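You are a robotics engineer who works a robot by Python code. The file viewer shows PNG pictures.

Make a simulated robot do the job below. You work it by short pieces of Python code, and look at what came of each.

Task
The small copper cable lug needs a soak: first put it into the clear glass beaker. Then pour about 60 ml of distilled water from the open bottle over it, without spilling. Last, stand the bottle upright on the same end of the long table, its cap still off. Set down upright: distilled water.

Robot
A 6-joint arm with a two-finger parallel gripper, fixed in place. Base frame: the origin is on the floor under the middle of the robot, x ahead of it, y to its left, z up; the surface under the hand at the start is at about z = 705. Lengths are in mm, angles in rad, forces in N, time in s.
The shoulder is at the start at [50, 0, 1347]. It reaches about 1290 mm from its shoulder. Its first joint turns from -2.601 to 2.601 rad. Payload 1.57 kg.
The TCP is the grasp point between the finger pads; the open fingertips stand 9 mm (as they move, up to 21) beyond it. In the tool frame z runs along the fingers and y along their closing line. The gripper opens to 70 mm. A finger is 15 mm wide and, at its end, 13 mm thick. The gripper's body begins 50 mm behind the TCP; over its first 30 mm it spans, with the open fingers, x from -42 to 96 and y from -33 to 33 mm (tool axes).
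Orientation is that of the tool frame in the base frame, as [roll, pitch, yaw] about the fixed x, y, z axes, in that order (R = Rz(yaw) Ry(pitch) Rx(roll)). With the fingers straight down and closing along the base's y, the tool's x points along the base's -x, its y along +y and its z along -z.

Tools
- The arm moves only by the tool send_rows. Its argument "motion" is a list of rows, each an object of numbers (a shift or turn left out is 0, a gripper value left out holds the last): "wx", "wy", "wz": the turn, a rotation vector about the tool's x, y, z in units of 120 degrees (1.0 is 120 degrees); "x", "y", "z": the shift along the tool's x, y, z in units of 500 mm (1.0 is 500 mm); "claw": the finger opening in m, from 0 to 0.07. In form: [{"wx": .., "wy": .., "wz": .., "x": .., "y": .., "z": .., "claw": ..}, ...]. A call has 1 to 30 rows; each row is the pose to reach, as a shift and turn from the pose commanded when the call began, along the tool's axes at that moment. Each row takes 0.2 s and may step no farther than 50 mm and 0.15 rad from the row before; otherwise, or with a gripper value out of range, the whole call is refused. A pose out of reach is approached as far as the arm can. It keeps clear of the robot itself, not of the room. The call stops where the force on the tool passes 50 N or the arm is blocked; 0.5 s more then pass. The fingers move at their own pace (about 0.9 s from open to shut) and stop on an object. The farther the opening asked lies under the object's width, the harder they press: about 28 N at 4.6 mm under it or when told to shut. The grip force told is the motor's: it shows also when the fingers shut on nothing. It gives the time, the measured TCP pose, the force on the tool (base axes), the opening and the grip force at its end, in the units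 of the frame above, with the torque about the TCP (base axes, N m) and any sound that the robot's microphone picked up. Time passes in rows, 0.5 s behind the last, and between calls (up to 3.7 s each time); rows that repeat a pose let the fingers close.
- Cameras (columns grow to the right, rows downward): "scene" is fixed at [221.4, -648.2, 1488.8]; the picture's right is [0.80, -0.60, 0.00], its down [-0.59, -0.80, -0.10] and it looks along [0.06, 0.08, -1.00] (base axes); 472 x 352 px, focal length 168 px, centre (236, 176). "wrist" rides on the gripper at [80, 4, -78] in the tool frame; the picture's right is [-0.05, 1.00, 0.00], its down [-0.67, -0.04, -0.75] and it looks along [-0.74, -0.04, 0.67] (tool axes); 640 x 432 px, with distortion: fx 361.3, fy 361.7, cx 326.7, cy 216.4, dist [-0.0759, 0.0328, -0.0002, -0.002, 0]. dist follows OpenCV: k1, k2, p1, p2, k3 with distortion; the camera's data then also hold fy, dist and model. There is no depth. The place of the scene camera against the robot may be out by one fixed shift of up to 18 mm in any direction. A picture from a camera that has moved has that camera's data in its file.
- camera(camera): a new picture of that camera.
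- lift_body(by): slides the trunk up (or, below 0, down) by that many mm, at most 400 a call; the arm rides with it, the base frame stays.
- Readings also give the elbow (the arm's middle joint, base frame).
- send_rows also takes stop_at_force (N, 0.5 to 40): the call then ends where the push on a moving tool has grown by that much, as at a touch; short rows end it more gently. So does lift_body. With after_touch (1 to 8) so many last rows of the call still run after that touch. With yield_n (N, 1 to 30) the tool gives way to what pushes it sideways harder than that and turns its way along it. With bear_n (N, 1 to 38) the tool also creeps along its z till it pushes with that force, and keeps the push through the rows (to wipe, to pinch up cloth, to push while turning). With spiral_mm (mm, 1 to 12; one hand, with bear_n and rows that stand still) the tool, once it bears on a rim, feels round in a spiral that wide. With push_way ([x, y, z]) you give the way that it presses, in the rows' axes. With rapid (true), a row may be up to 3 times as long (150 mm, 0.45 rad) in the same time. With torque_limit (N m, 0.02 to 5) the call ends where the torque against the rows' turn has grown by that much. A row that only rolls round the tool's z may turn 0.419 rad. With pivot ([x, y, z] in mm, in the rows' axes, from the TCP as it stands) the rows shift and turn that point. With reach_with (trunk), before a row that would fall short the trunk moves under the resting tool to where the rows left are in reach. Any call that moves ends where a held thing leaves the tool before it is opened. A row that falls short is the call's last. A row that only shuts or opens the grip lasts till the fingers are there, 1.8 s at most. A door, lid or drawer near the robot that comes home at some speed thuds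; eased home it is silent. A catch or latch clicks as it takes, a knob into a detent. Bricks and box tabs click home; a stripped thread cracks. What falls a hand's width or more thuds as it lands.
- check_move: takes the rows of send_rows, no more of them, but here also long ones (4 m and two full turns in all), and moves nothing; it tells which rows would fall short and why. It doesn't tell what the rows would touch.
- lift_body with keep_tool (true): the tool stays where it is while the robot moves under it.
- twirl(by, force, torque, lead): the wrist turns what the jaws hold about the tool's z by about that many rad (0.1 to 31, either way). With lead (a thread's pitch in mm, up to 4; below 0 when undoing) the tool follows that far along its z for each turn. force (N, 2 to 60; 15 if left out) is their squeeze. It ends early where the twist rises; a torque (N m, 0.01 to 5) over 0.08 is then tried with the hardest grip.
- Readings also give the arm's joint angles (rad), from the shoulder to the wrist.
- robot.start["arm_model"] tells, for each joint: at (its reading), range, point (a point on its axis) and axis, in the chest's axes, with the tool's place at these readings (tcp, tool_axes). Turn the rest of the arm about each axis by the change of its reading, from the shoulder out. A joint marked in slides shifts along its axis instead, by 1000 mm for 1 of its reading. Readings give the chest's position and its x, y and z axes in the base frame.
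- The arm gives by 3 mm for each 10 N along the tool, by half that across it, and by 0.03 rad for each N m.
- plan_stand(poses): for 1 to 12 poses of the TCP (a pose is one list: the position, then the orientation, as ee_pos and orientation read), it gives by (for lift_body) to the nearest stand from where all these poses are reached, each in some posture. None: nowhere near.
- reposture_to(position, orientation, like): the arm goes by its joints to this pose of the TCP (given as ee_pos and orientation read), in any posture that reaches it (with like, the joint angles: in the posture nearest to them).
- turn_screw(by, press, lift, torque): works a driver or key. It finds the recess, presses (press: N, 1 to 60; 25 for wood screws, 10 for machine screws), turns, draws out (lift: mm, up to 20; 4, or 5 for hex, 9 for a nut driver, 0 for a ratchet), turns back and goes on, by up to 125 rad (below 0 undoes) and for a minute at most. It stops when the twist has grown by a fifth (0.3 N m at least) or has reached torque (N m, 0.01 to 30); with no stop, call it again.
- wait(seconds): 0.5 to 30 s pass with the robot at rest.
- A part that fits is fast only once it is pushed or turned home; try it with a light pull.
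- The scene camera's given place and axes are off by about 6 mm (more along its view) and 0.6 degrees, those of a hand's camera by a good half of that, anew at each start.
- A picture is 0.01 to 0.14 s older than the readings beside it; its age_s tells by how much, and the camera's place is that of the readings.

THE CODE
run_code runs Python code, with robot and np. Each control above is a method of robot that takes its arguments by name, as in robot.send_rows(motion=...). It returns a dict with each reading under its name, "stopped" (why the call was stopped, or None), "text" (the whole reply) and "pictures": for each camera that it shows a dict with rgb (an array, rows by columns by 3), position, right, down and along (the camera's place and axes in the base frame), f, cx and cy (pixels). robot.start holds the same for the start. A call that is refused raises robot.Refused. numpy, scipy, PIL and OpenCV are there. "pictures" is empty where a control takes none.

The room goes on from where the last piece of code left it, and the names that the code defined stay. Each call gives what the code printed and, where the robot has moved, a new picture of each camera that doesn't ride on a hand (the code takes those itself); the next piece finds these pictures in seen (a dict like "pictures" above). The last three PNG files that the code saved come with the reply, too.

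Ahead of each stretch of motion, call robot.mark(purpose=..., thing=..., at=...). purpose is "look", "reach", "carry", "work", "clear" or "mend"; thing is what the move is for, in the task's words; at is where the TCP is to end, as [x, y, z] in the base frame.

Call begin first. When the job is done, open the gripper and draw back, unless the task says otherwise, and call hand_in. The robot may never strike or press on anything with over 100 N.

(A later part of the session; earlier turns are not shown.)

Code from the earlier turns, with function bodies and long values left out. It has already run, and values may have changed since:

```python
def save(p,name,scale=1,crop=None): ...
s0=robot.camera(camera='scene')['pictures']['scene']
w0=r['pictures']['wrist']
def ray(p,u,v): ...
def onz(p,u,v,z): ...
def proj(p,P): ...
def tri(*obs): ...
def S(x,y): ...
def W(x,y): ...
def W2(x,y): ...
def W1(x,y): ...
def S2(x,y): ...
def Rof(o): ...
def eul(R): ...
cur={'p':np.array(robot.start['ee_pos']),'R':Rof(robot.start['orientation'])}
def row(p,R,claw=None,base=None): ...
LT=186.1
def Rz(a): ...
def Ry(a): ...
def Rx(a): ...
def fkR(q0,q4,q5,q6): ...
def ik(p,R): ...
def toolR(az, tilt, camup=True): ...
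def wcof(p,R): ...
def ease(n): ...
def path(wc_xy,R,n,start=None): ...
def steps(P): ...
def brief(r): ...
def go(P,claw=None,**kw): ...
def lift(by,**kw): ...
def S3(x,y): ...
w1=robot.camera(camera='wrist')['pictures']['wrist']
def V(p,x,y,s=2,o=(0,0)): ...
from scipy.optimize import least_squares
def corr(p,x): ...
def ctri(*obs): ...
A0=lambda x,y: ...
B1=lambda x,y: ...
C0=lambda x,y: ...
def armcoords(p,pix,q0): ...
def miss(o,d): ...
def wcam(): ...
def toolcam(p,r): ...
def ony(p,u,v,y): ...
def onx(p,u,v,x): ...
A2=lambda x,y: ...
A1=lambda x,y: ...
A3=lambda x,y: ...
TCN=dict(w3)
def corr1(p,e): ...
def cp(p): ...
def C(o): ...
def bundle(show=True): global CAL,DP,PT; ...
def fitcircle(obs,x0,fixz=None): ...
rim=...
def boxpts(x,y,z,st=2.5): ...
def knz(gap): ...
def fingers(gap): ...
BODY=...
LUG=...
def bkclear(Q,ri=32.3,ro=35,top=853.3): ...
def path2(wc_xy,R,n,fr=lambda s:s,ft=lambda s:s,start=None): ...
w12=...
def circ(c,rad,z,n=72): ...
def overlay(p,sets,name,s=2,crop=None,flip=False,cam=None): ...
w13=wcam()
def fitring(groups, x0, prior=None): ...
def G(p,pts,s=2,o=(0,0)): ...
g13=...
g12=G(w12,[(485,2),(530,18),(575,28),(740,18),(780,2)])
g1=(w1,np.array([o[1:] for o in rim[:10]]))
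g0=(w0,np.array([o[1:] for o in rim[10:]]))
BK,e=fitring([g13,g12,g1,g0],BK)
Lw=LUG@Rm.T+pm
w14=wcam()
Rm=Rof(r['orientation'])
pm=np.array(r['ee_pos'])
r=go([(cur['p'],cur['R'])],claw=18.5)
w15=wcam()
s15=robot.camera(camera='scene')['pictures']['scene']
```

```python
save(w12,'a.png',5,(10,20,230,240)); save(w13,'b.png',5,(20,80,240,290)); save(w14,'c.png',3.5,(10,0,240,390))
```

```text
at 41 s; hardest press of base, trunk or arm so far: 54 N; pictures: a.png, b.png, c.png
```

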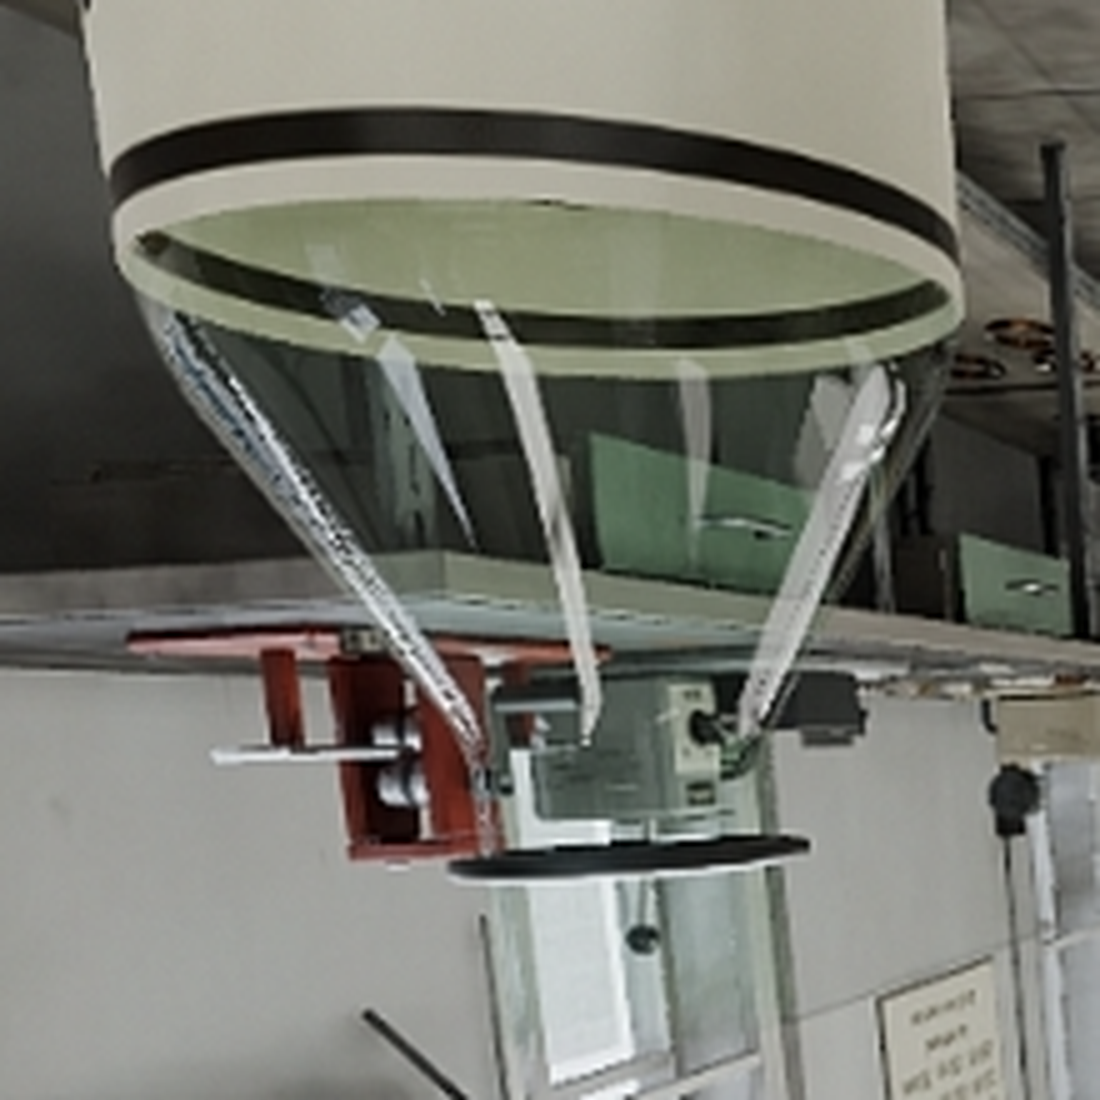

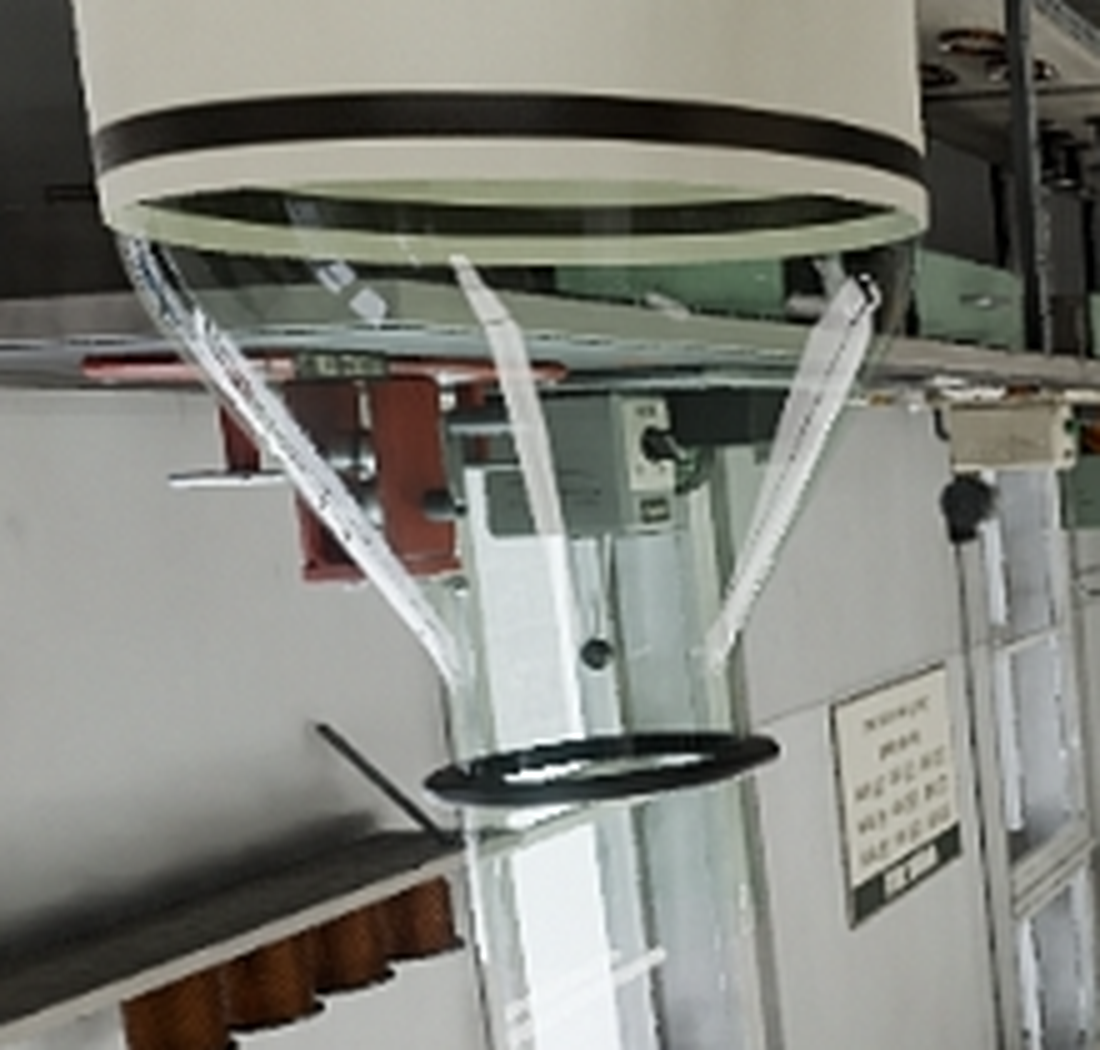

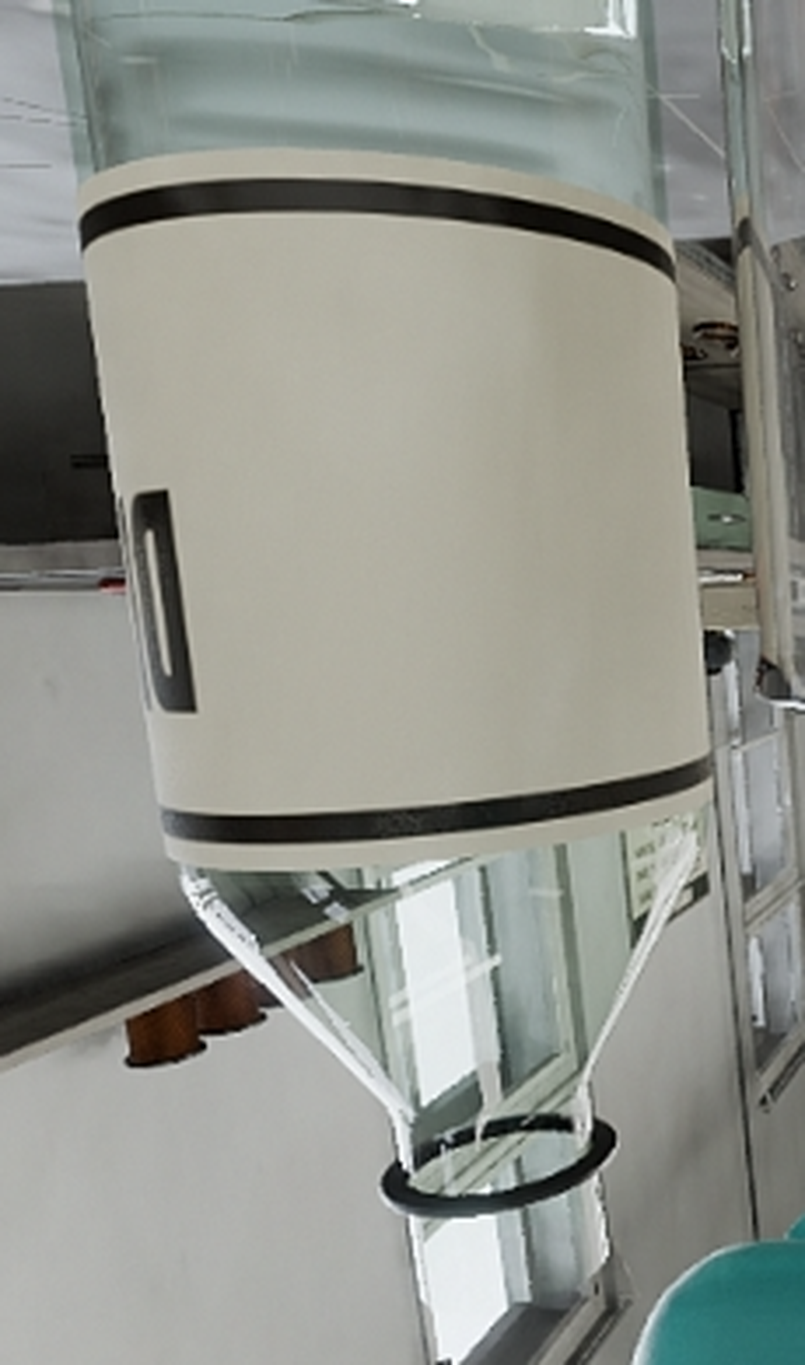

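```python
top=[G(w12,[(116,250),(200,213),(400,197),(650,212),(850,250),(963,305),(860,360),(650,377),(420,365),(200,315)],5,(10,20)),
     G(w13,[(105,218),(220,190),(480,178),(750,188),(928,222),(760,258),(500,265),(230,252)],5,(20,80)),
     G(w14,[(200,866),(330,870),(480,857),(620,830),(700,803)],3.5,(10,0)),
     G(w0,[(270,692),(330,718),(372,770),(360,830),(290,865),(230,871)],8,(200,150))]
bot=[G(w14,[(95,178),(200,152),(350,148),(500,166),(620,200)],3.5,(10,0)),
     G(w1,[(280,160),(340,162),(420,138),(490,80),(540,10)],10,(125,0)),G(w0,[(320,422),(370,447),(410,490)],8,(200,150))]
nk=[G(w12,[(449,868),(811,846)],5,(10,20)),G(w13,[(425,788),(520,748),(680,733),(780,748),(680,790),(520,807)],5,(20,80)),G(w14,[(381,1188),(440,1135),(540,1115),(617,1145),(560,1196),(450,1216)],3.5,(10,0))]
x0=np.array([550,-905,885,32.])
print(fitring(top[:3],x0)); print(fitring(top,x0)); print(fitring(bot,[550,-905,800,32.])); print(fitring(nk,[550,-905,935,15.]))
im=np.concatenate([w['rgb'][170:400,90:200] for w in (w12,w13,w14)],1); save({'rgb':im},'a.png',4.8)
d=np.concatenate([np.clip(128+2.5*(a['rgb'][170:400,90:200].astype(float)-b['rgb'][170+dy:400+dy,90:200]),0,255) for a,b,dy in ((w12,w13,2),(w13,w12,-2),(w14,w13,-5))],1); save({'rgb':d},'b.png',4.8)
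```

```text
(array([ 533.5, -908.6,  877.8,   31.3]), array([ 1. ,  2. ,  2.4,  2.7,  2.6, -0.3, -1. , -1.2, -1.5, -0.5, -2.2,
       -3.3, -3.2, -2.6, -1.3,  2.5,  2.6,  2.8,  6.3, -6. , -9.2, -4.1,
        5.1]))
(array([ 534.4, -909.2,  877.7,   31.5]), array([ 0.8,  1.5,  1.9,  2.2,  2.2, -0.5, -0.7, -0.9, -1.2, -0.2, -2.3,
       -3.3, -3.2, -2.7, -1.5,  2.5,  2.7,  2.9,  5.6, -6.7, -9.8, -4.6,
        4.6,  1.4,  1.4,  1.7, -0. , -1.4, -2.3]))
(array([ 542. , -914.7,  798.7,   33.1]), array([ 0.1, -0. , -0.5, -0.1,  0.6, -0.6, -0.3, -0. ,  0.3, -0.4,  0.1,
        0.3,  0.6]))
(array([ 551.5, -920.3,  926.5,   16.9]), array([ 0.3,  1.2, -1.8,  1.6,  1.3,  0.3,  1.1,  0.8, -0.1,  0.6, -0.6,
       -2.7,  0.9,  0.4]))
at 41 s; hardest press of base, trunk or arm so far: 54 N; pictures: a.png, b.png
```

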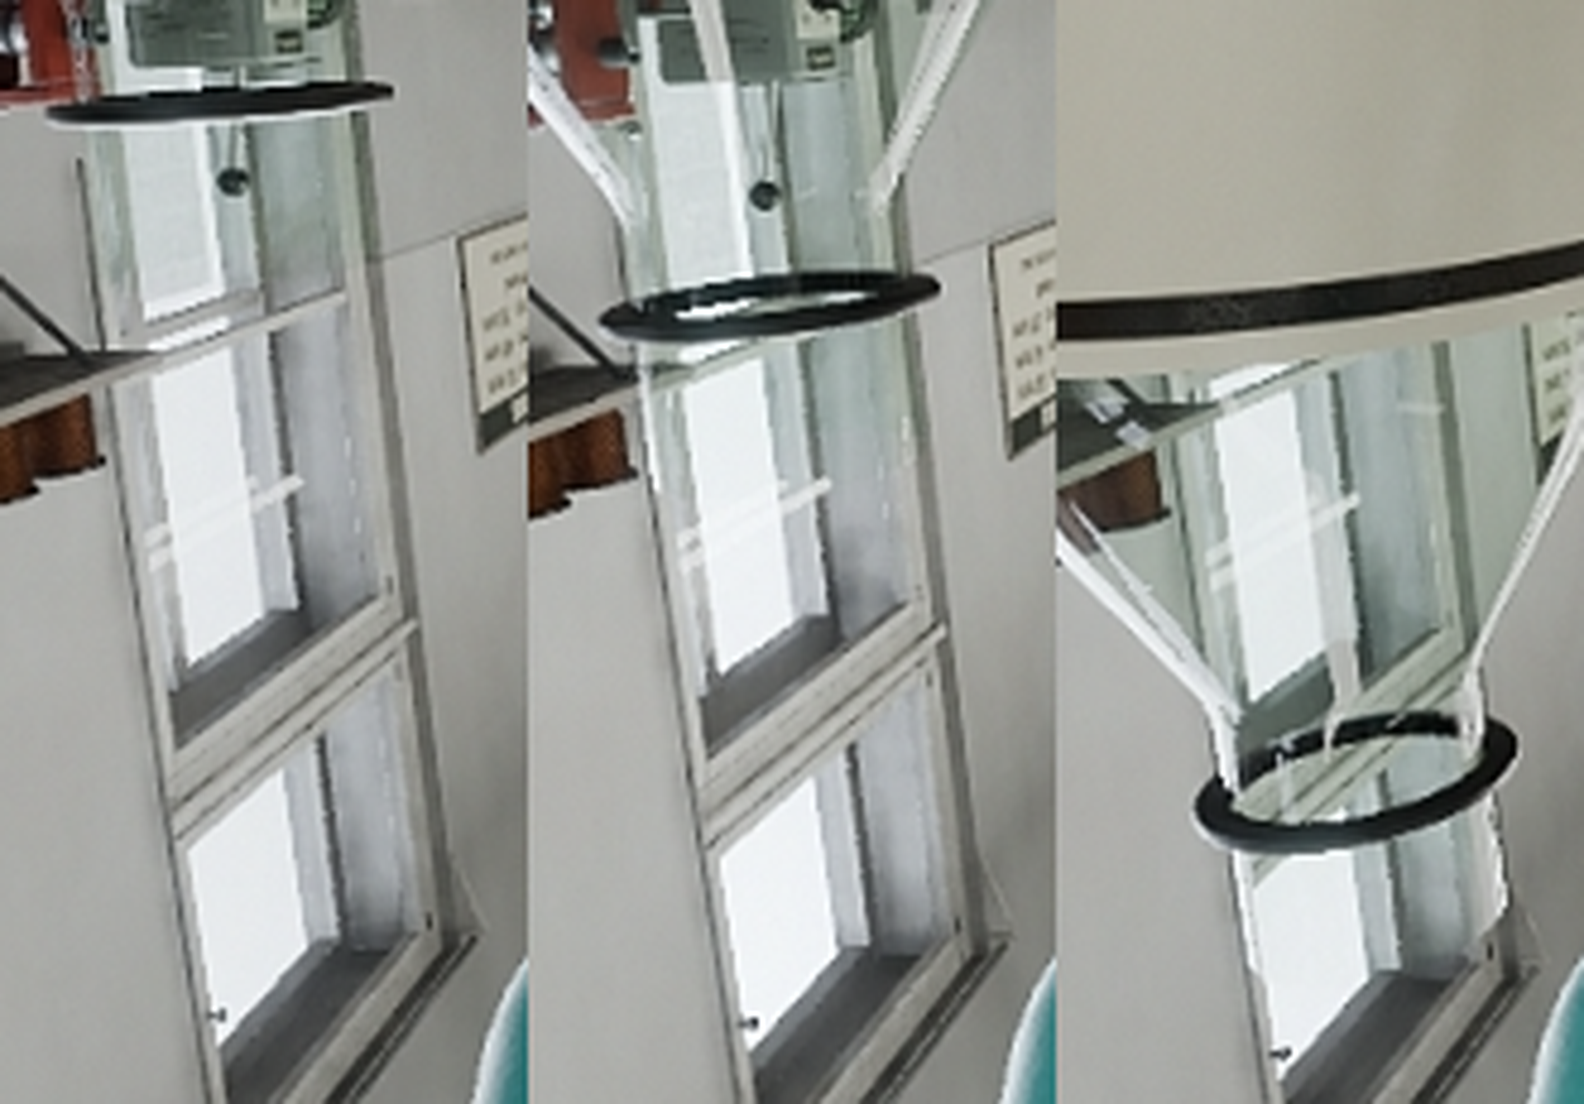

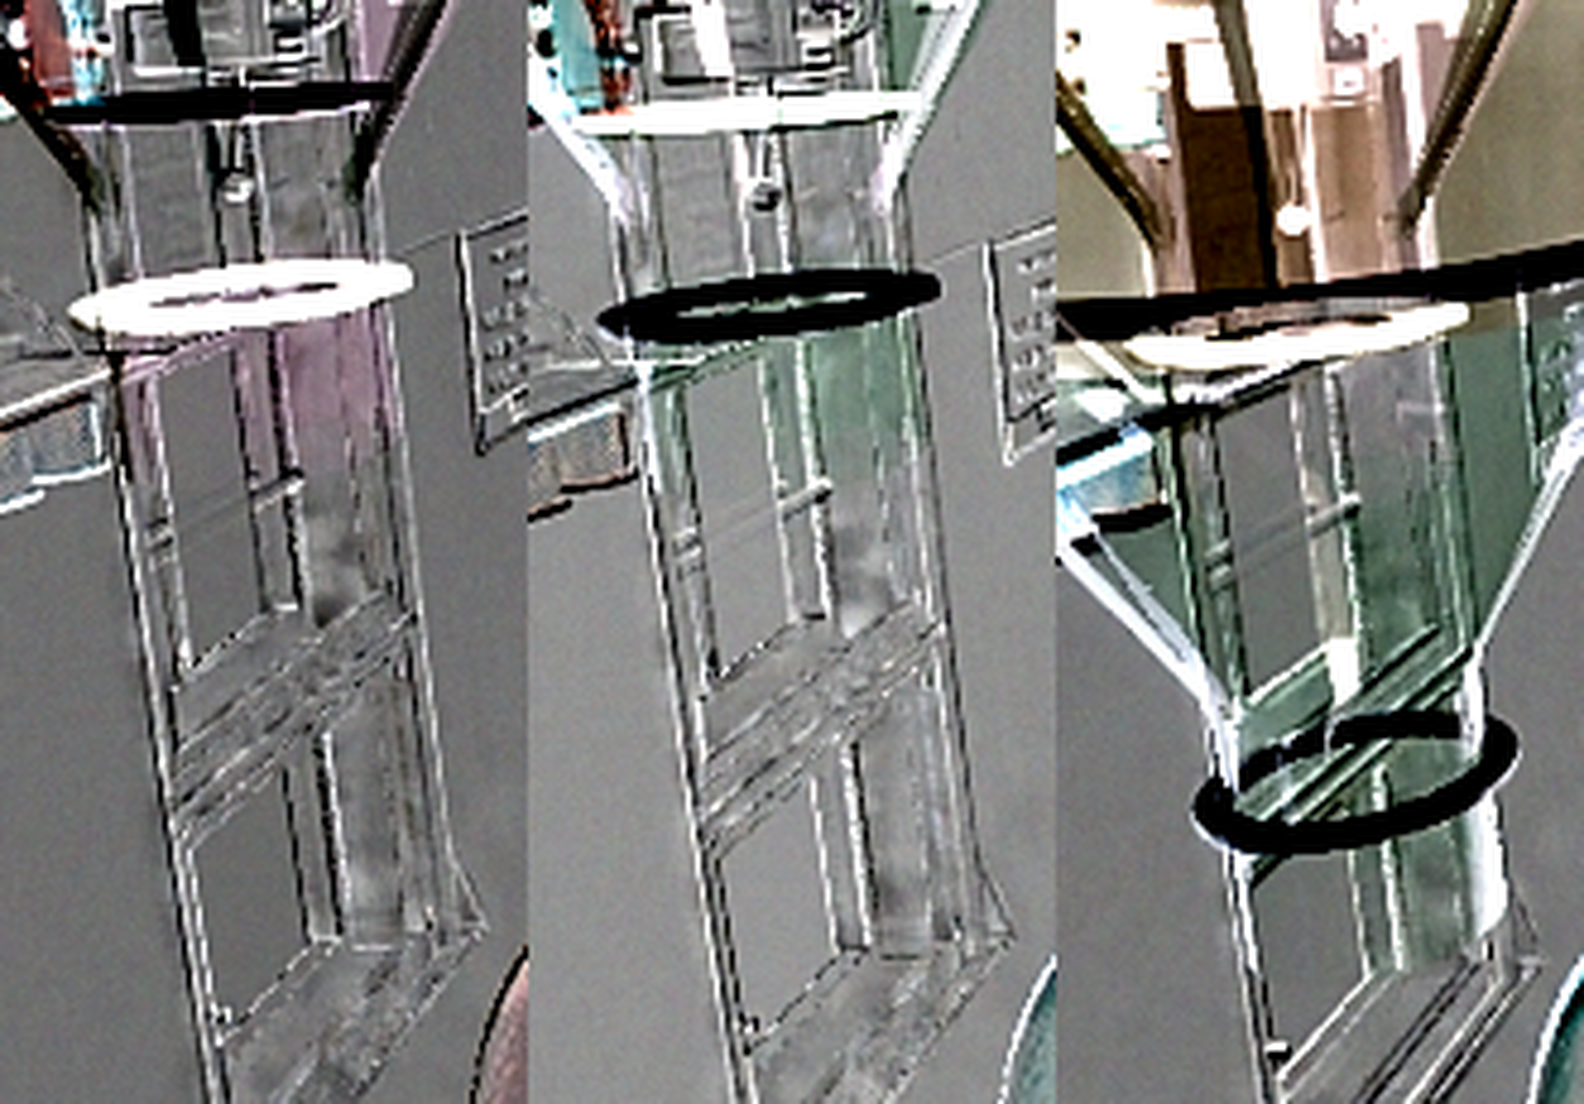

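```python
def cdist(Q,u):
    A=Q[:-1];T=Q[1:]-A; t=np.clip(((u-A)*T).sum(1)/((T*T).sum(1)+1e-12),0,1); E=u-(A+T*t[:,None]); d=np.linalg.norm(E,axis=1); i=d.argmin()
    return d[i]*np.sign(E[i,0]*T[i,1]-E[i,1]*T[i,0])
sil=[G(w12,[(88,20),(108,160),(950,20),(958,230)],5,(10,20)),G(w13,[(74,5),(93,130),(916,5),(925,150)],5,(20,80)),G(w14,[(84,260),(160,800),(679,300),(709,750)],3.5,(10,0)),
     G(w1,[(30,0),(140,78),(250,152)],10,(125,0)),G(w0,[(415,540),(395,670),(382,760)],8,(200,150)),G(s0,[(760,412),(850,414),(680,698),(820,712)],16,(298,160))]
tops=top+[G(s0,[(1042,560),(990,450),(990,675),(750,565)],16,(298,160))]
bots=bot+[G(s0,[(565,555)],16,(298,160))]
pics=[w12,w13,w14,w0,w1,s0]
def f(x):
    cams={id(p):corr1(cp(p),x[7+6*i:13+6*i]) for i,p in enumerate(pics)}
    res=list(x[7:]/np.tile([.9,.9,.9,.0015,.0015,.0015],6))
    for gs,z,rad in((tops,x[3],x[2]),(bots,x[4],x[2]),(nk,x[5],x[6])):
        for p,uv in gs:
            Q=proj(cams[id(p)],circ(x,rad,z,181))
            if p is w14 and gs is not nk:
                X=circ(x,rad,z,181); a=np.linspace(np.radians(65),np.radians(235),90); Q=proj(cams[id(p)],np.stack([x[0]+rad*np.cos(a),x[1]+rad*np.sin(a),z+0*a],1))
            res+=[cdist(Q,u)/(1.2 if gs is nk else .5) for u in uv]
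    for p,uv in sil:
        for u in uv:
            o,d=ray(cams[id(p)],*u); e=x[:2]-o[:2]; dd=abs(e[0]*d[1]-e[1]*d[0])/np.hypot(*d[:2]); rng=np.linalg.norm(e)/np.hypot(*d[:2])
            res.append((dd-x[2])/rng*p['f']/.5)
    return np.array(res)
sol=least_squares(f,np.r_[541,-914,32.8,878,799,924,16,np.zeros(36)],x_scale=np.r_[np.ones(7),np.tile([1,1,1,.002,.002,.002],6)])
print(sol.x[:7].round(1),np.sqrt(np.mean(sol.fun**2)),np.sqrt(np.diag(np.linalg.inv(sol.jac.T@sol.jac)))[:7].round(2)); print(sol.x[7:].reshape(6,6).round(3))
BT=sol.x[:7].copy(); cams={id(p):corr1(cp(p),sol.x[7+6*i:13+6*i]) for i,p in enumerate(pics)}
def prof(p,u,v,c=None,cam=None):
    c=BT if c is None else c
    o,d=ray(cam or cams[id(p)],u,v); e=c[:2]-o[:2]; t=e@d[:2]/(d[:2]@d[:2]); X=o+t*d
    return round(float(np.linalg.norm(X[:2]-c[:2])),1),round(float(X[2]),1)
print([prof(*V(w13,*q,5,(20,80))) for q in [(115,245),(130,290),(160,335),(300,505),(440,675),(452,705),(455,750),(918,260),(905,320),(850,440),(742,650),(738,700)]])
print('mouth',[prof(*V(w13,q[0]-528,q[1],4.8,(90,170))) for q in [(655,490),(920,445)]],[prof(*V(w14,q[0]-1056,q[1],4.8,(90,170))) for q in [(1250,975),(1508,905)]])
print('wall',[prof(*V(w14,*q,3.5,(10,0))) for q in [(62,60),(80,60),(655,60),(640,60),(72,150),(92,150),(664,190),(650,190)]])
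print('water',[(z,onz(cams[id(s0)],*S2(897,570)[1:],z).round(1)) for z in (800,810,820,830)])
print('base',[(z,[round(float(np.linalg.norm(onz(cams[id(w1)],*V(w1,*q,10,(125,0))[1:],z)[:2]-BT[:2])),1) for q in [(648,20),(620,105),(550,185),(470,220)]]) for z in (750,755,760,765)])
overlay(w14,[circ(BT,BT[2],BT[3]),circ(BT,BT[2],BT[4]),circ(BT,BT[6],BT[5]),circ(BT,12.5,BT[5]+15)],'a.png',2,flip=True,cam=cams[id(w14)])
overlay(s0,[circ(BT,BT[2],BT[3]),circ(BT,31,820),circ(BT,32,757),circ(BT,12.5,BT[5]+15)],'b.png',16,(298,160,378,215),cam=cams[id(s0)])
```

```text
[ 543.7 -915.4   33.3  874.7  799.1  924.7   15.8] 0.7310117793222388 [1.05 0.74 0.23 0.56 0.88 0.55 0.32]
[[-1.04  -1.217 -0.176  0.    -0.    -0.002]
 [-0.504 -0.539 -0.654 -0.    -0.    -0.001]
 [ 1.232  1.181 -0.487 -0.     0.    -0.001]
 [ 0.292  0.637  0.088 -0.001  0.001 -0.   ]
 [-0.627 -0.25  -0.439  0.001 -0.001 -0.   ]
 [-0.082 -0.251  0.079  0.001 -0.    -0.   ]]
[(32.8, 876.6), (32.2, 880.1), (30.6, 883.8), (22.3, 898.4), (13.2, 914.3), (12.6, 917.2), (12.8, 921.3), (31.9, 878.0), (30.3, 883.7), (24.3, 894.9), (12.7, 914.5), (11.9, 919.3)]
mouth [(12.8, 941.2), (11.7, 940.6)] [(13.0, 942.9), (12.3, 942.4)]
wall [(32.8, 784.0), (31.2, 783.6), (32.8, 775.3), (30.8, 775.3), (33.1, 793.6), (31.3, 793.2), (32.7, 792.2), (30.9, 792.2)]
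water [(800, array([ 582.6, -949.5,  800. ])), (810, array([ 577.3, -945.2,  810. ])), (820, array([ 571.9, -940.9,  820. ])), (830, array([ 566.5, -936.6,  830. ]))]
base [(750, [26.2, 23.2, 22.6, 25.2]), (755, [28.1, 25.8, 25.1, 26.7]), (760, [30.1, 28.4, 27.7, 28.5]), (765, [32.2, 31.0, 30.3, 30.3])]
at 41 s; hardest press of base, trunk or arm so far: 54 N; pictures: a.png, b.png
```

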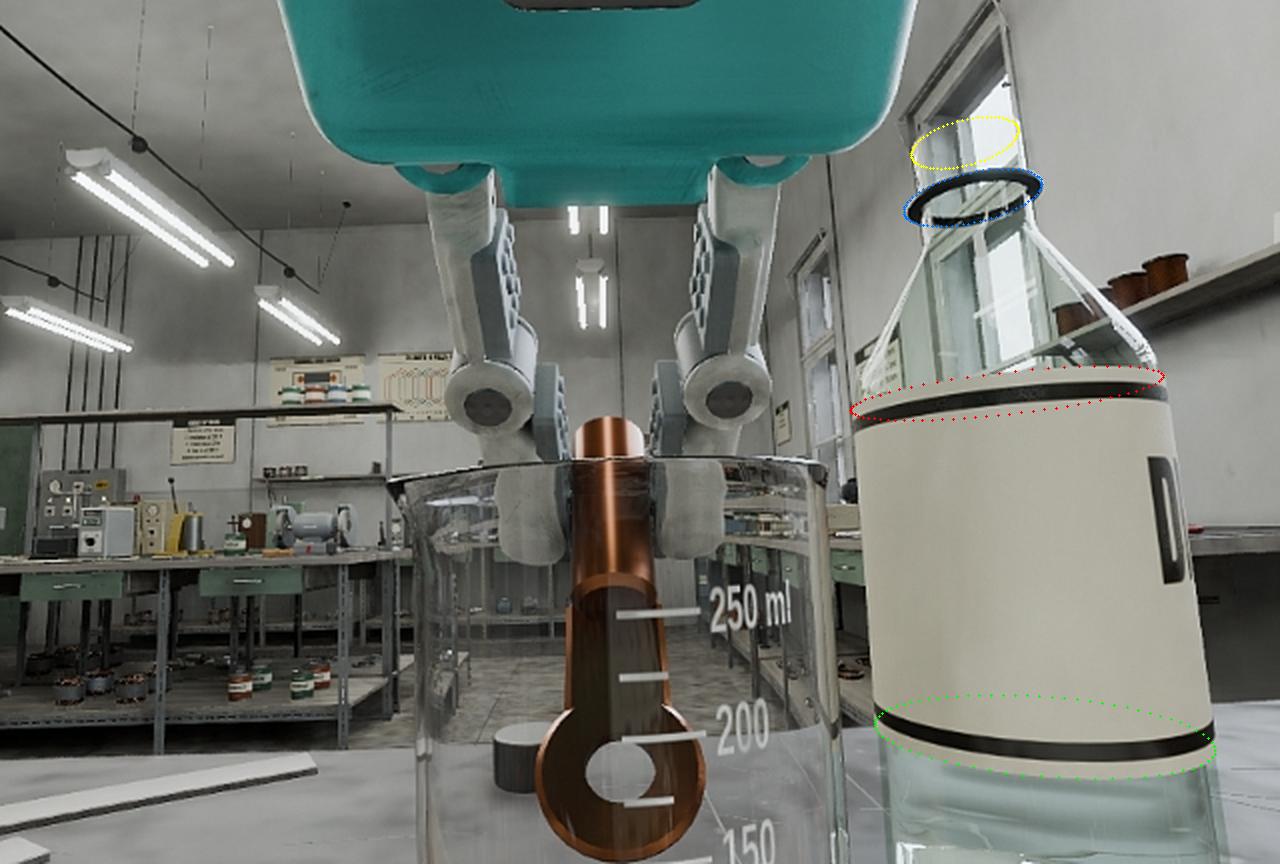

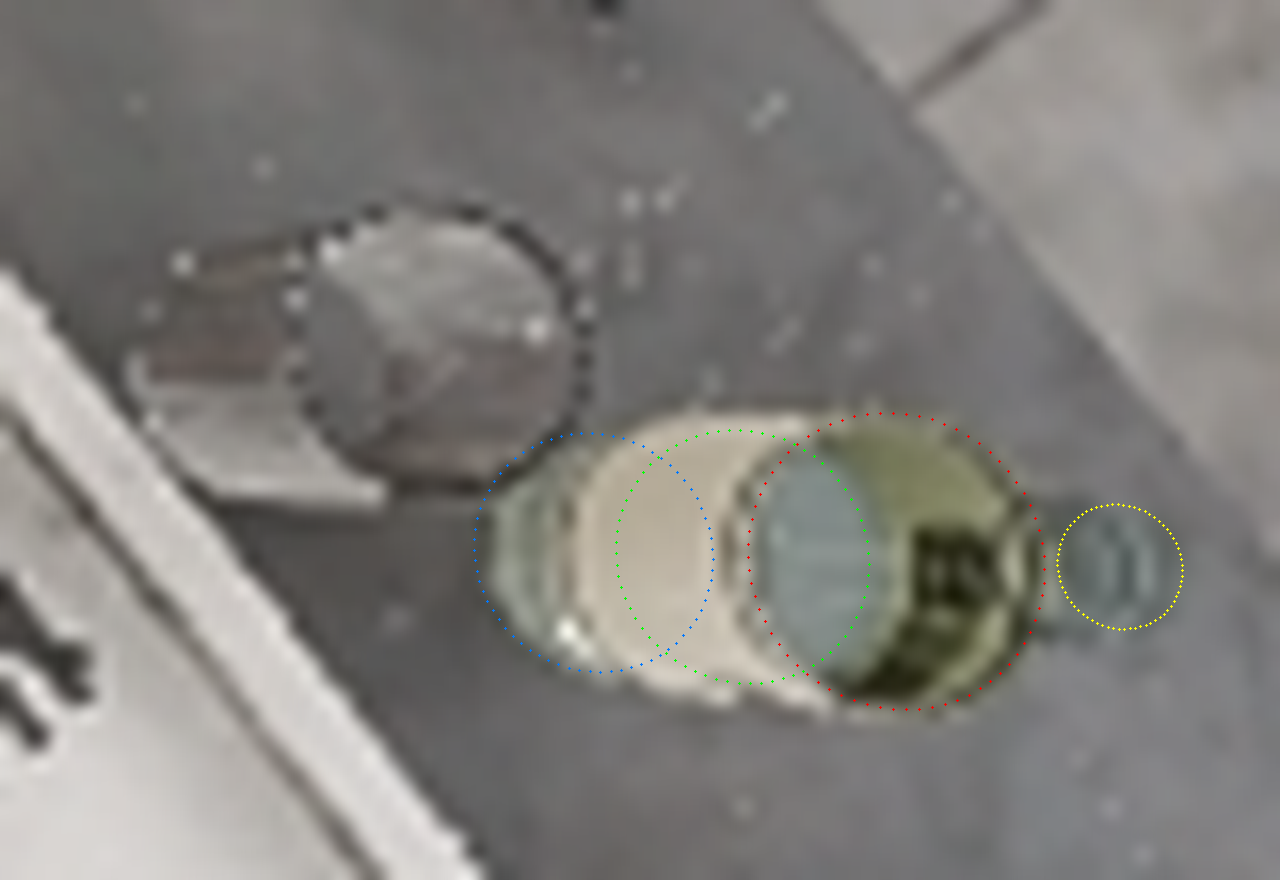

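```python
ZT=760.; BK=np.array([500.5,-824.2,855.5,33.8])
PZ=np.array([760,764,876,880,884,914.4,917,941]); PR=np.array([29,33.1,33.1,32,30.4,12.9,12.4,12.4])
def botclear(Q,c=None):
    c=BT if c is None else c
    rr=np.hypot(Q[:,0]-c[0],Q[:,1]-c[1]); m=Q[:,2]<944
    return (rr[m]-np.interp(Q[m,2],PZ,PR)).min() if m.any() else 99
AL=np.radians(26); AZ=np.radians(12); ZG=843.5; ZC=-1.5
def graspR(az): return toolR(az,np.pi/2-AL,camup=False)
RG=graspR(AZ); hh=np.array([np.cos(AZ),np.sin(AZ),0]); pG=np.array([BT[0],BT[1],ZG])-RG[:,2]*ZC
print(pG,ik(pG,RG),'clear',botclear(BODY@RG.T+pG),botclear(fingers(69.6)@RG.T+pG),(BODY@RG.T+pG)[:,2].min())
print([round(bkclear(np.concatenate([fingers(69.6),BODY])@RG.T+pG-hh*d-[BK[0],BK[1],0],top=858),1) for d in (0,15,30,45,60)])
# bottle frame: origin at the base's centre, x = approach direction, z = axis
Rtb=RG.T@Rz(AZ); ptb=RG.T@(np.array([BT[0],BT[1],ZT])-pG)
HB=181.
def pourpose(az,th,spin,lip):
    Rb_=Rz(az)@Rx(-th)@Rz(spin); lipb=Rz(-spin)@np.array([0,11.,0])+[0,0,HB]
    ob=np.array(lip)-Rb_@lipb; Rt=Rb_@Rtb.T; return ob-Rt@ptb,Rt,ob,Rb_
TC=corr1(TCN,CAL[:6])
def camat(p,R):
    q=dict(TC); q['position']=p+R@TC['position']
    for k in('right','down','along'): q[k]=R@TC[k]
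    return q
for az in (0,-10,-20):
  for spin in (15,20):
    a=np.radians(az); tdir=np.array([-np.sin(a),np.cos(a),0])
    p,R,ob,Rb_=pourpose(a,np.radians(90),np.radians(spin),np.array([BK[0],BK[1],878])-tdir*12)
    print(az,spin,ik(p,R)); c=camat(p,R)
    print('   ',proj(c,[[BK[0],BK[1],z] for z in (762,780,855)]+[np.array([BK[0],BK[1],z])-tdir*32 for z in (762,780)]+[np.array([BK[0],BK[1],z])+32*np.array([np.cos(a),np.sin(a),0]) for z in (762,780)]).round(0).tolist())
```

```text
[ 545.06703413 -915.1265556   842.84244328] {'q0': np.float64(1.236), 'r': np.float64(1006.3), 'wc': array([ 381.5, -949.9,  924.4]), 'q4': np.float64(1.114), 'q5': np.float64(-1.458), 'q6': np.float64(-1.516)} clear 1.1987261622279632 1.700083497652777 780.1420497508225
[np.float64(12.1), np.float64(14.1), np.float64(15.4), np.float64(16.2), np.float64(20.9)]
0 15 {'q0': np.float64(1.244), 'r': np.float64(901.1), 'wc': array([ 340.2, -852.8,  931.9]), 'q4': np.float64(1.242), 'q5': np.float64(-0.804), 'q6': np.float64(-3.026)}
    [[572.0, 370.0], [544.0, 379.0], [413.0, 417.0], [586.0, 322.0], [557.0, 330.0], [528.0, 332.0], [503.0, 339.0]]
0 20 {'q0': np.float64(1.239), 'r': np.float64(902.5), 'wc': array([ 344.6, -852.8,  945.7]), 'q4': np.float64(1.132), 'q5': np.float64(-0.81), 'q6': np.float64(-2.987)}
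    [[555.0, 356.0], [530.0, 366.0], [410.0, 412.0], [567.0, 309.0], [542.0, 318.0], [512.0, 322.0], [489.0, 330.0]]
-10 15 {'q0': np.float64(1.236), 'r': np.float64(873.5), 'wc': array([ 337.7, -824.5,  931.9]), 'q4': np.float64(1.167), 'q5': np.float64(-0.633), 'q6': np.float64(-2.927)}
    [[572.0, 370.0], [544.0, 379.0], [413.0, 417.0], [586.0, 322.0], [557.0, 330.0], [528.0, 332.0], [503.0, 339.0]]
-10 20 {'q0': np.float64(1.232), 'r': np.float64(875.7), 'wc': array([ 342. , -825.3,  945.7]), 'q4': np.float64(1.037), 'q5': np.float64(-0.649), 'q6': np.float64(-2.86)}
    [[555.0, 356.0], [530.0, 366.0], [410.0, 412.0], [567.0, 309.0], [542.0, 318.0], [512.0, 322.0], [489.0, 330.0]]
-20 15 {'q0': np.float64(1.222), 'r': np.float64(847.7), 'wc': array([ 340.1, -796.2,  931.9]), 'q4': np.float64(1.026), 'q5': np.float64(-0.465), 'q6': np.float64(-2.762)}
    [[572.0, 370.0], [544.0, 379.0], [413.0, 417.0], [586.0, 322.0], [557.0, 330.0], [528.0, 332.0], [503.0, 339.0]]
-20 20 {'q0': np.float64(1.218), 'r': np.float64(850.5), 'wc': array([ 344.2, -797.7,  945.7]), 'q4': np.float64(0.867), 'q5': np.float64(-0.495), 'q6': np.float64(-2.658)}
    [[555.0, 356.0], [530.0, 366.0], [410.0, 412.0], [567.0, 309.0], [542.0, 318.0], [512.0, 322.0], [489.0, 330.0]]
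at 41 s; hardest press of base, trunk or arm so far: 54 N; pictures: none, as the robot has not moved
```

```python
from scipy.interpolate import PchipInterpolator
pPre=pG-hh*60
wc0=wcof(cur['p'],cur['R']); H=wc0[2]
tip0=cur['p']+cur['R'][:,2]*18
n=16; P=[]; CL=[]
for i,t in enumerate(np.arange(1,n+1)/n):
    sm=lambda x:(lambda y:y*y*(3-2*y))(np.clip(x,0,1))
    tl_=np.radians(50+14*sm(t/0.42)); s=sm((t-0.24)/0.76)
    R=toolR(AZ*s,tl_,camup=False)
    tip=(tip0+[-2*sm(t/0.2),0,0])*(1-s)+(pPre+RG[:,2]*18)*s+np.array([-14,0,0])*np.sin(np.pi*s)
    p=tip-18*R[:,2]; p[2]=H+LT*R[2,2]; P.append((p,R)); CL.append(18.5 if t<0.36 else 70)
print(steps(P))
for (p,R),c in zip(P,CL):
    Q=np.concatenate([fingers(18.5),fingers(c),fingers((c+18.5)/2),BODY])@R.T+p
    print(p.round(0),round(bkclear(Q-[BK[0],BK[1],0],31.5,34.5,857),1),round(botclear(Q),1))
print(robot.check_move(motion=[row(p,R) for p,R in P])['text'],ik(*P[-1]))
```

```text
(np.float64(12.932682211404646), 0.05404436222285001)
[ 497. -823.  861.] 2.1 41.5
[ 496. -823.  867.] 3.7 41.9
[ 495. -823.  874.] 6.6 42.2
[ 494. -823.  883.] 10.9 42.8
[ 493. -826.  890.] 18.3 43.1
[ 489. -832.  896.] 22.8 31.0
[ 485. -841.  897.] 24.2 29.5
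[ 481. -851.  897.] 24.2 26.1
[ 478. -864.  897.] 24.2 23.4
[ 476. -876.  897.] 24.2 21.5
[ 476. -889.  897.] 25.5 18.1
[ 478. -901.  897.] 27.3 15.4
[ 481. -912.  897.] 31.5 13.9
[ 484. -920.  897.] 34.6 12.7
[ 486. -926.  897.] 37.2 12.4
[ 486. -928.  897.] 38.3 12.5
every row is in reach {'q0': np.float64(1.295), 'r': np.float64(1000.6), 'wc': array([ 322.8, -962.4,  978.6]), 'q4': np.float64(1.116), 'q5': np.float64(-1.511), 'q6': np.float64(-1.542)}
at 41 s; hardest press of base, trunk or arm so far: 54 N; pictures: scene
```

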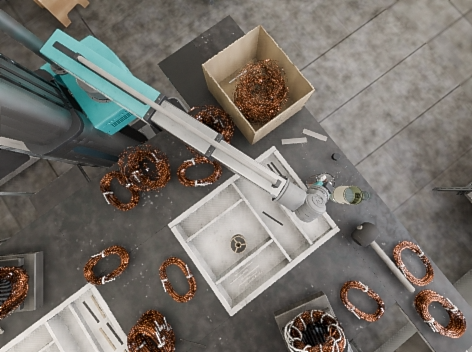

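```python
robot.mark(purpose='reach',thing='bottle of distilled water',at=pG.tolist())
r=go(P,claw=CL)
w16=wcam()
if not r['stopped']:
    r=lift(pG[2]-cur['p'][2])
r17=r; w17=wcam(); overlay(w17,[circ(BT,BT[2],BT[3]),circ(BT,BT[2],BT[4])],'a.png',2)
s17=robot.camera(camera='scene')['pictures']['scene']; save(s17,'b.png',6,(150,90,390,260))
```

```text
{'stopped': None, 't': 44.7, 'ee_pos': [486.6, -927.0, 896.5], 'orientation': [3.136, 1.114, -2.939], 'wrist_force': [0.2, -0.1, 0.2], 'moment': [-0.03, -0.01, -0.01], 'finger_gap': 70.0, 'grip_force': 0.2, 'joint angles': [1.293, 0.0, 0.25, 0.271, 1.114, -1.511, -1.539], "joints allow a turn about the tool's z of": [4.538, -1.396], 'trunk travel left (down, up)': [-474.0, 496.0], 'chest position': [0.1, 0.2, 979.7], 'hardest press of base, trunk or arm so far': '54 N', 'stops so far': 1}
cmd [ 486.4 -927.6  897.1] err [ 0.2  0.6 -0.6] [0.0006 0.003  0.003 ]
{'stopped': None, 't': 45.9, 'ee_pos': [486.9, -926.8, 842.1], 'orientation': [3.137, 1.117, -2.936], 'wrist_force': [-0.4, -0.5, -0.3], 'moment': [-0.03, -0.03, 0.05], 'finger_gap': 70.0, 'grip_force': 0.1, 'joint angles': [1.293, 0.0, 0.25, 0.271, 1.117, -1.51, -1.539], 'trunk travel left (down, up)': [-420.0, 550.0], 'chest position': [-1.2, -0.8, 925.0], 'hardest press of base, trunk or arm so far': '54 N', 'stops so far': 1}
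cmd [ 486.4 -927.6  842.8] err [ 0.5  0.8 -0.7]
at 46 s; hardest press of base, trunk or arm so far: 54 N; pictures: scene, a.png, b.png
```

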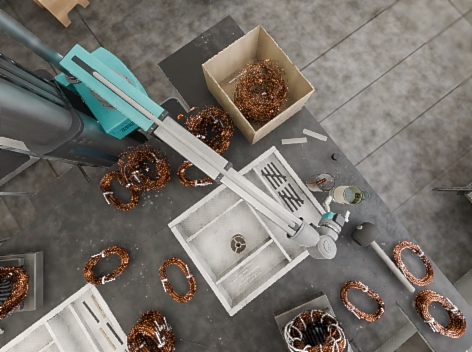

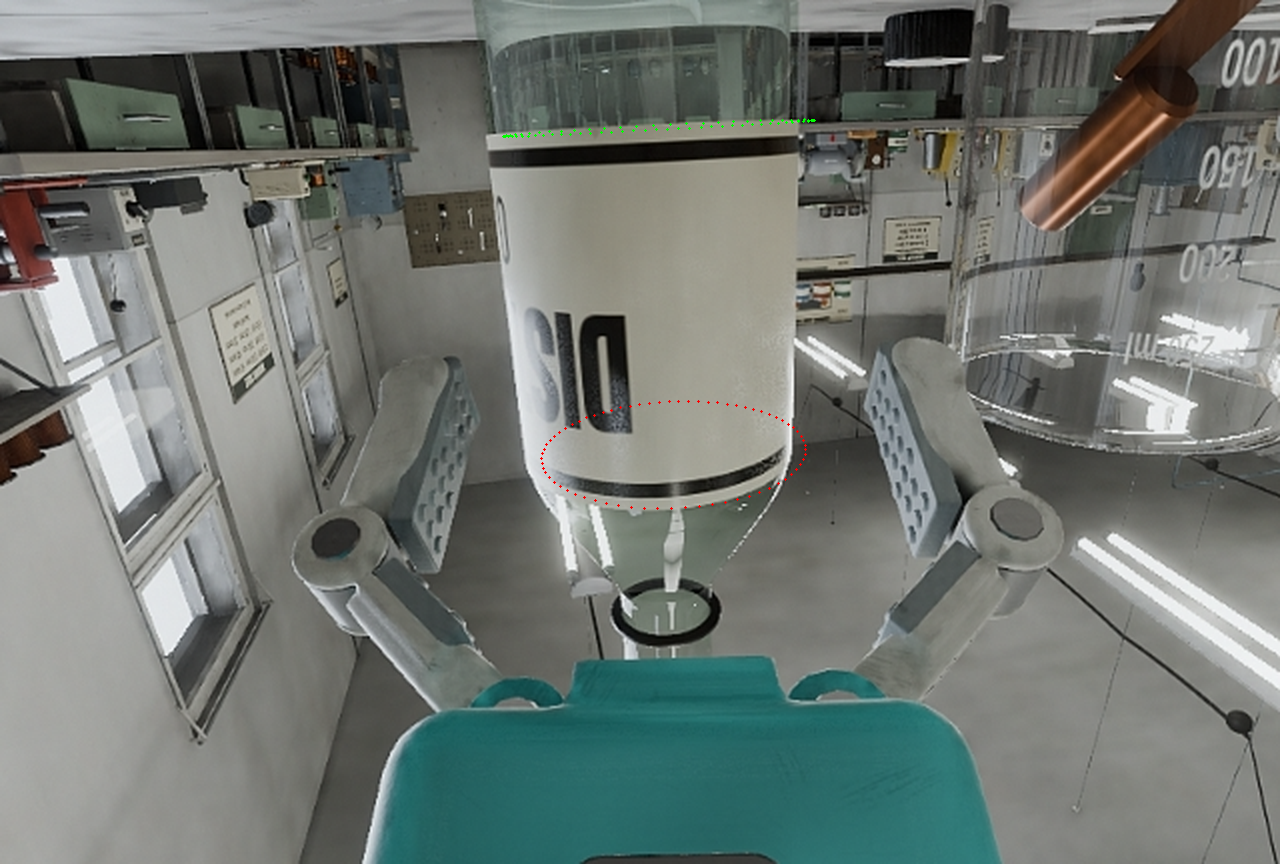

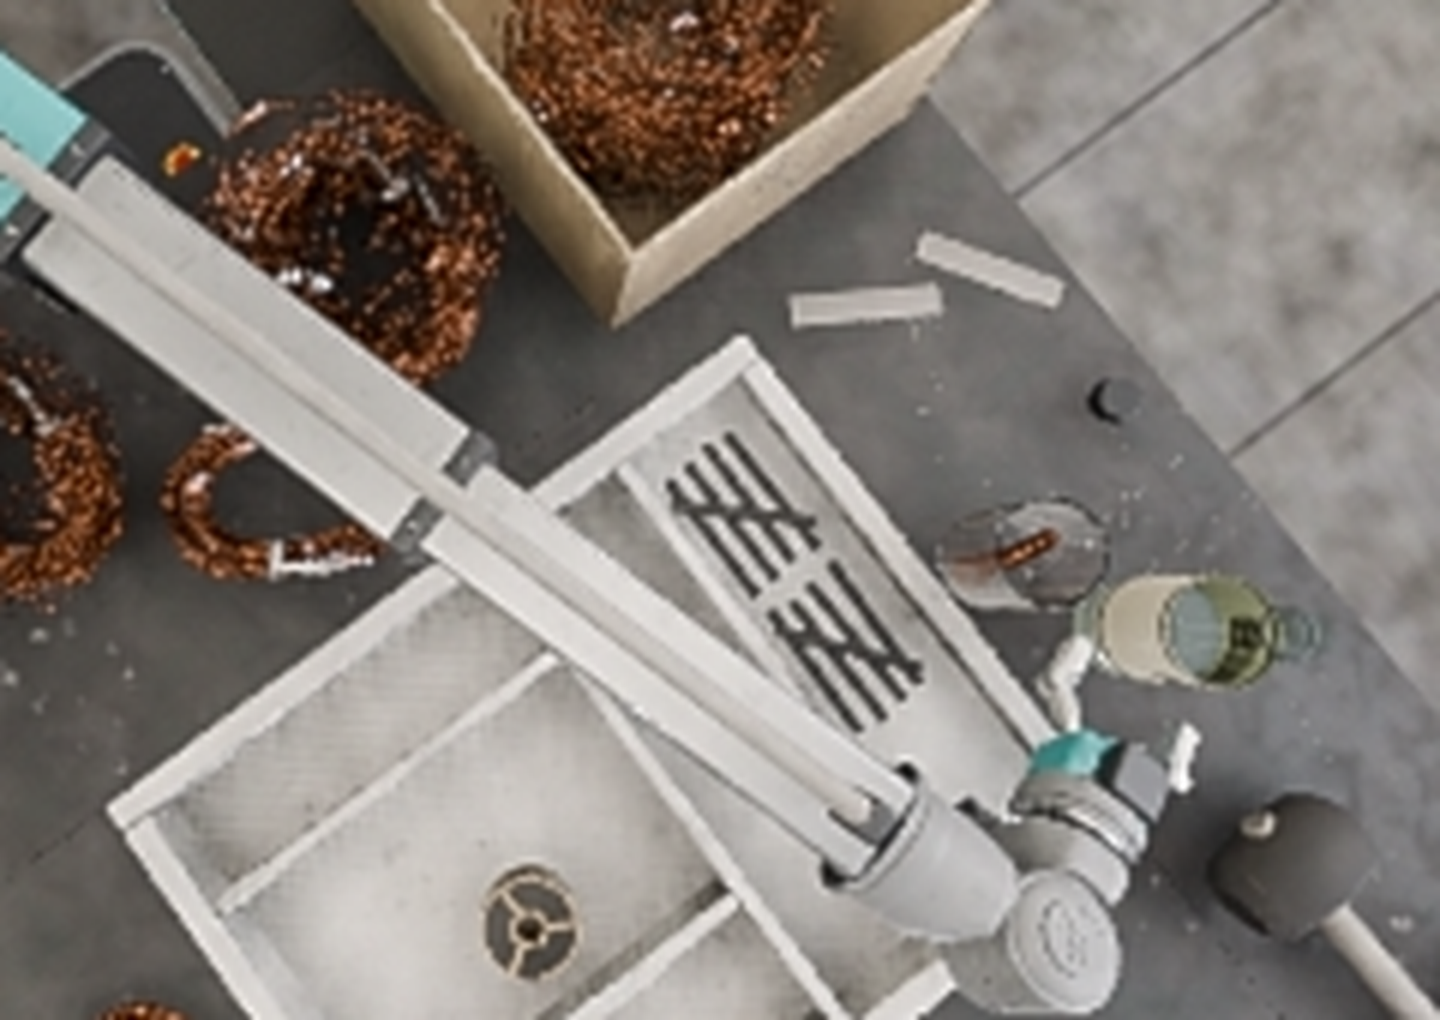

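```python
def edge(p,v,u0,win=5):
    g=p['rgb'][v-1:v+2].astype(float).mean((0,2)); d=np.abs(np.diff(g)); a=int(u0-win); i=a+d[a:a+2*win].argmax()
    w=d[i-1:i+2]; return (w@np.arange(i-1,i+2))/w.sum()+.5
def fitcyl(cam,pts,rad=None,x0=None):
    R_=[ray(cam,u,v) for u,v in pts]
    def f(x): return [abs((x[0]-o[0])*d[1]-(x[1]-o[1])*d[0])/np.hypot(*d[:2])-rad for o,d in R_]
    s=least_squares(f,BT[:2] if x0 is None else x0); return s.x.round(1),np.round(s.fun,1)
pts17=[(edge(w17,v,u),v) for v,u in [(92,246),(145,254),(165,257),(185,259),(205,261),(225,263),(84,399),(104,398),(120,398),(185,397),(205,396)]]
print(np.round(pts17,1).tolist())
print('cmd',fitcyl(camat(cur['p'],cur['R']),pts17,33.3))
print('meas',fitcyl(camat(np.array(r['ee_pos']),Rof(r['orientation'])),pts17,33.3))
print('pic',fitcyl(cp(w17),pts17,33.3))
for q in [(456,359),(880,343),(412,521),(938,505)]: print(q,onx(*V(TC,*q),7.5))
for q in [(480,415),(864,402),(440,570),(915,556)]: print(q,onx(*V(TC,*q),-7.5))
overlay(w16,[circ(BT,BT[2],BT[3]),circ(BT,BT[6],BT[5]),circ(BK,BK[3],BK[2])],'a.png',2); save(w17,'b.png',5,(180,150,490,330))
```

```text
[[245.5, 92.0], [251.6, 145.0], [254.3, 165.0], [256.6, 185.0], [259.0, 205.0], [261.7, 225.0], [401.7, 84.0], [398.7, 104.0], [398.5, 120.0], [396.5, 185.0], [396.4, 205.0]]
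cmd (array([ 542. , -919.4]), array([-0.1,  0. , -0.1,  0. ,  0.1,  0. ,  1. , -0.2, -0.1, -0.4, -0.3]))
meas (array([ 542.4, -918.6]), array([-0.2, -0. , -0.1,  0.1,  0.1,  0.1,  1. , -0.1, -0.1, -0.5, -0.3]))
pic (array([ 541.9, -919.1]), array([-0.2,  0. , -0.1,  0. ,  0.1,  0.1,  1. , -0.2, -0.1, -0.5, -0.3]))
(456, 359) [  7.5 -34.7   7.5]
(880, 343) [ 7.5 34.8  7. ]
(412, 521) [  7.5 -35.  -24.9]
(938, 505) [  7.5  35.7 -25.3]
(480, 415) [ -7.5 -34.4   8.8]
(864, 402) [-7.5 34.9  8.3]
(440, 570) [ -7.5 -35.6 -23.5]
(915, 556) [ -7.5  36.3 -23.9]
at 46 s; hardest press of base, trunk or arm so far: 54 N; pictures: a.png, b.png
```

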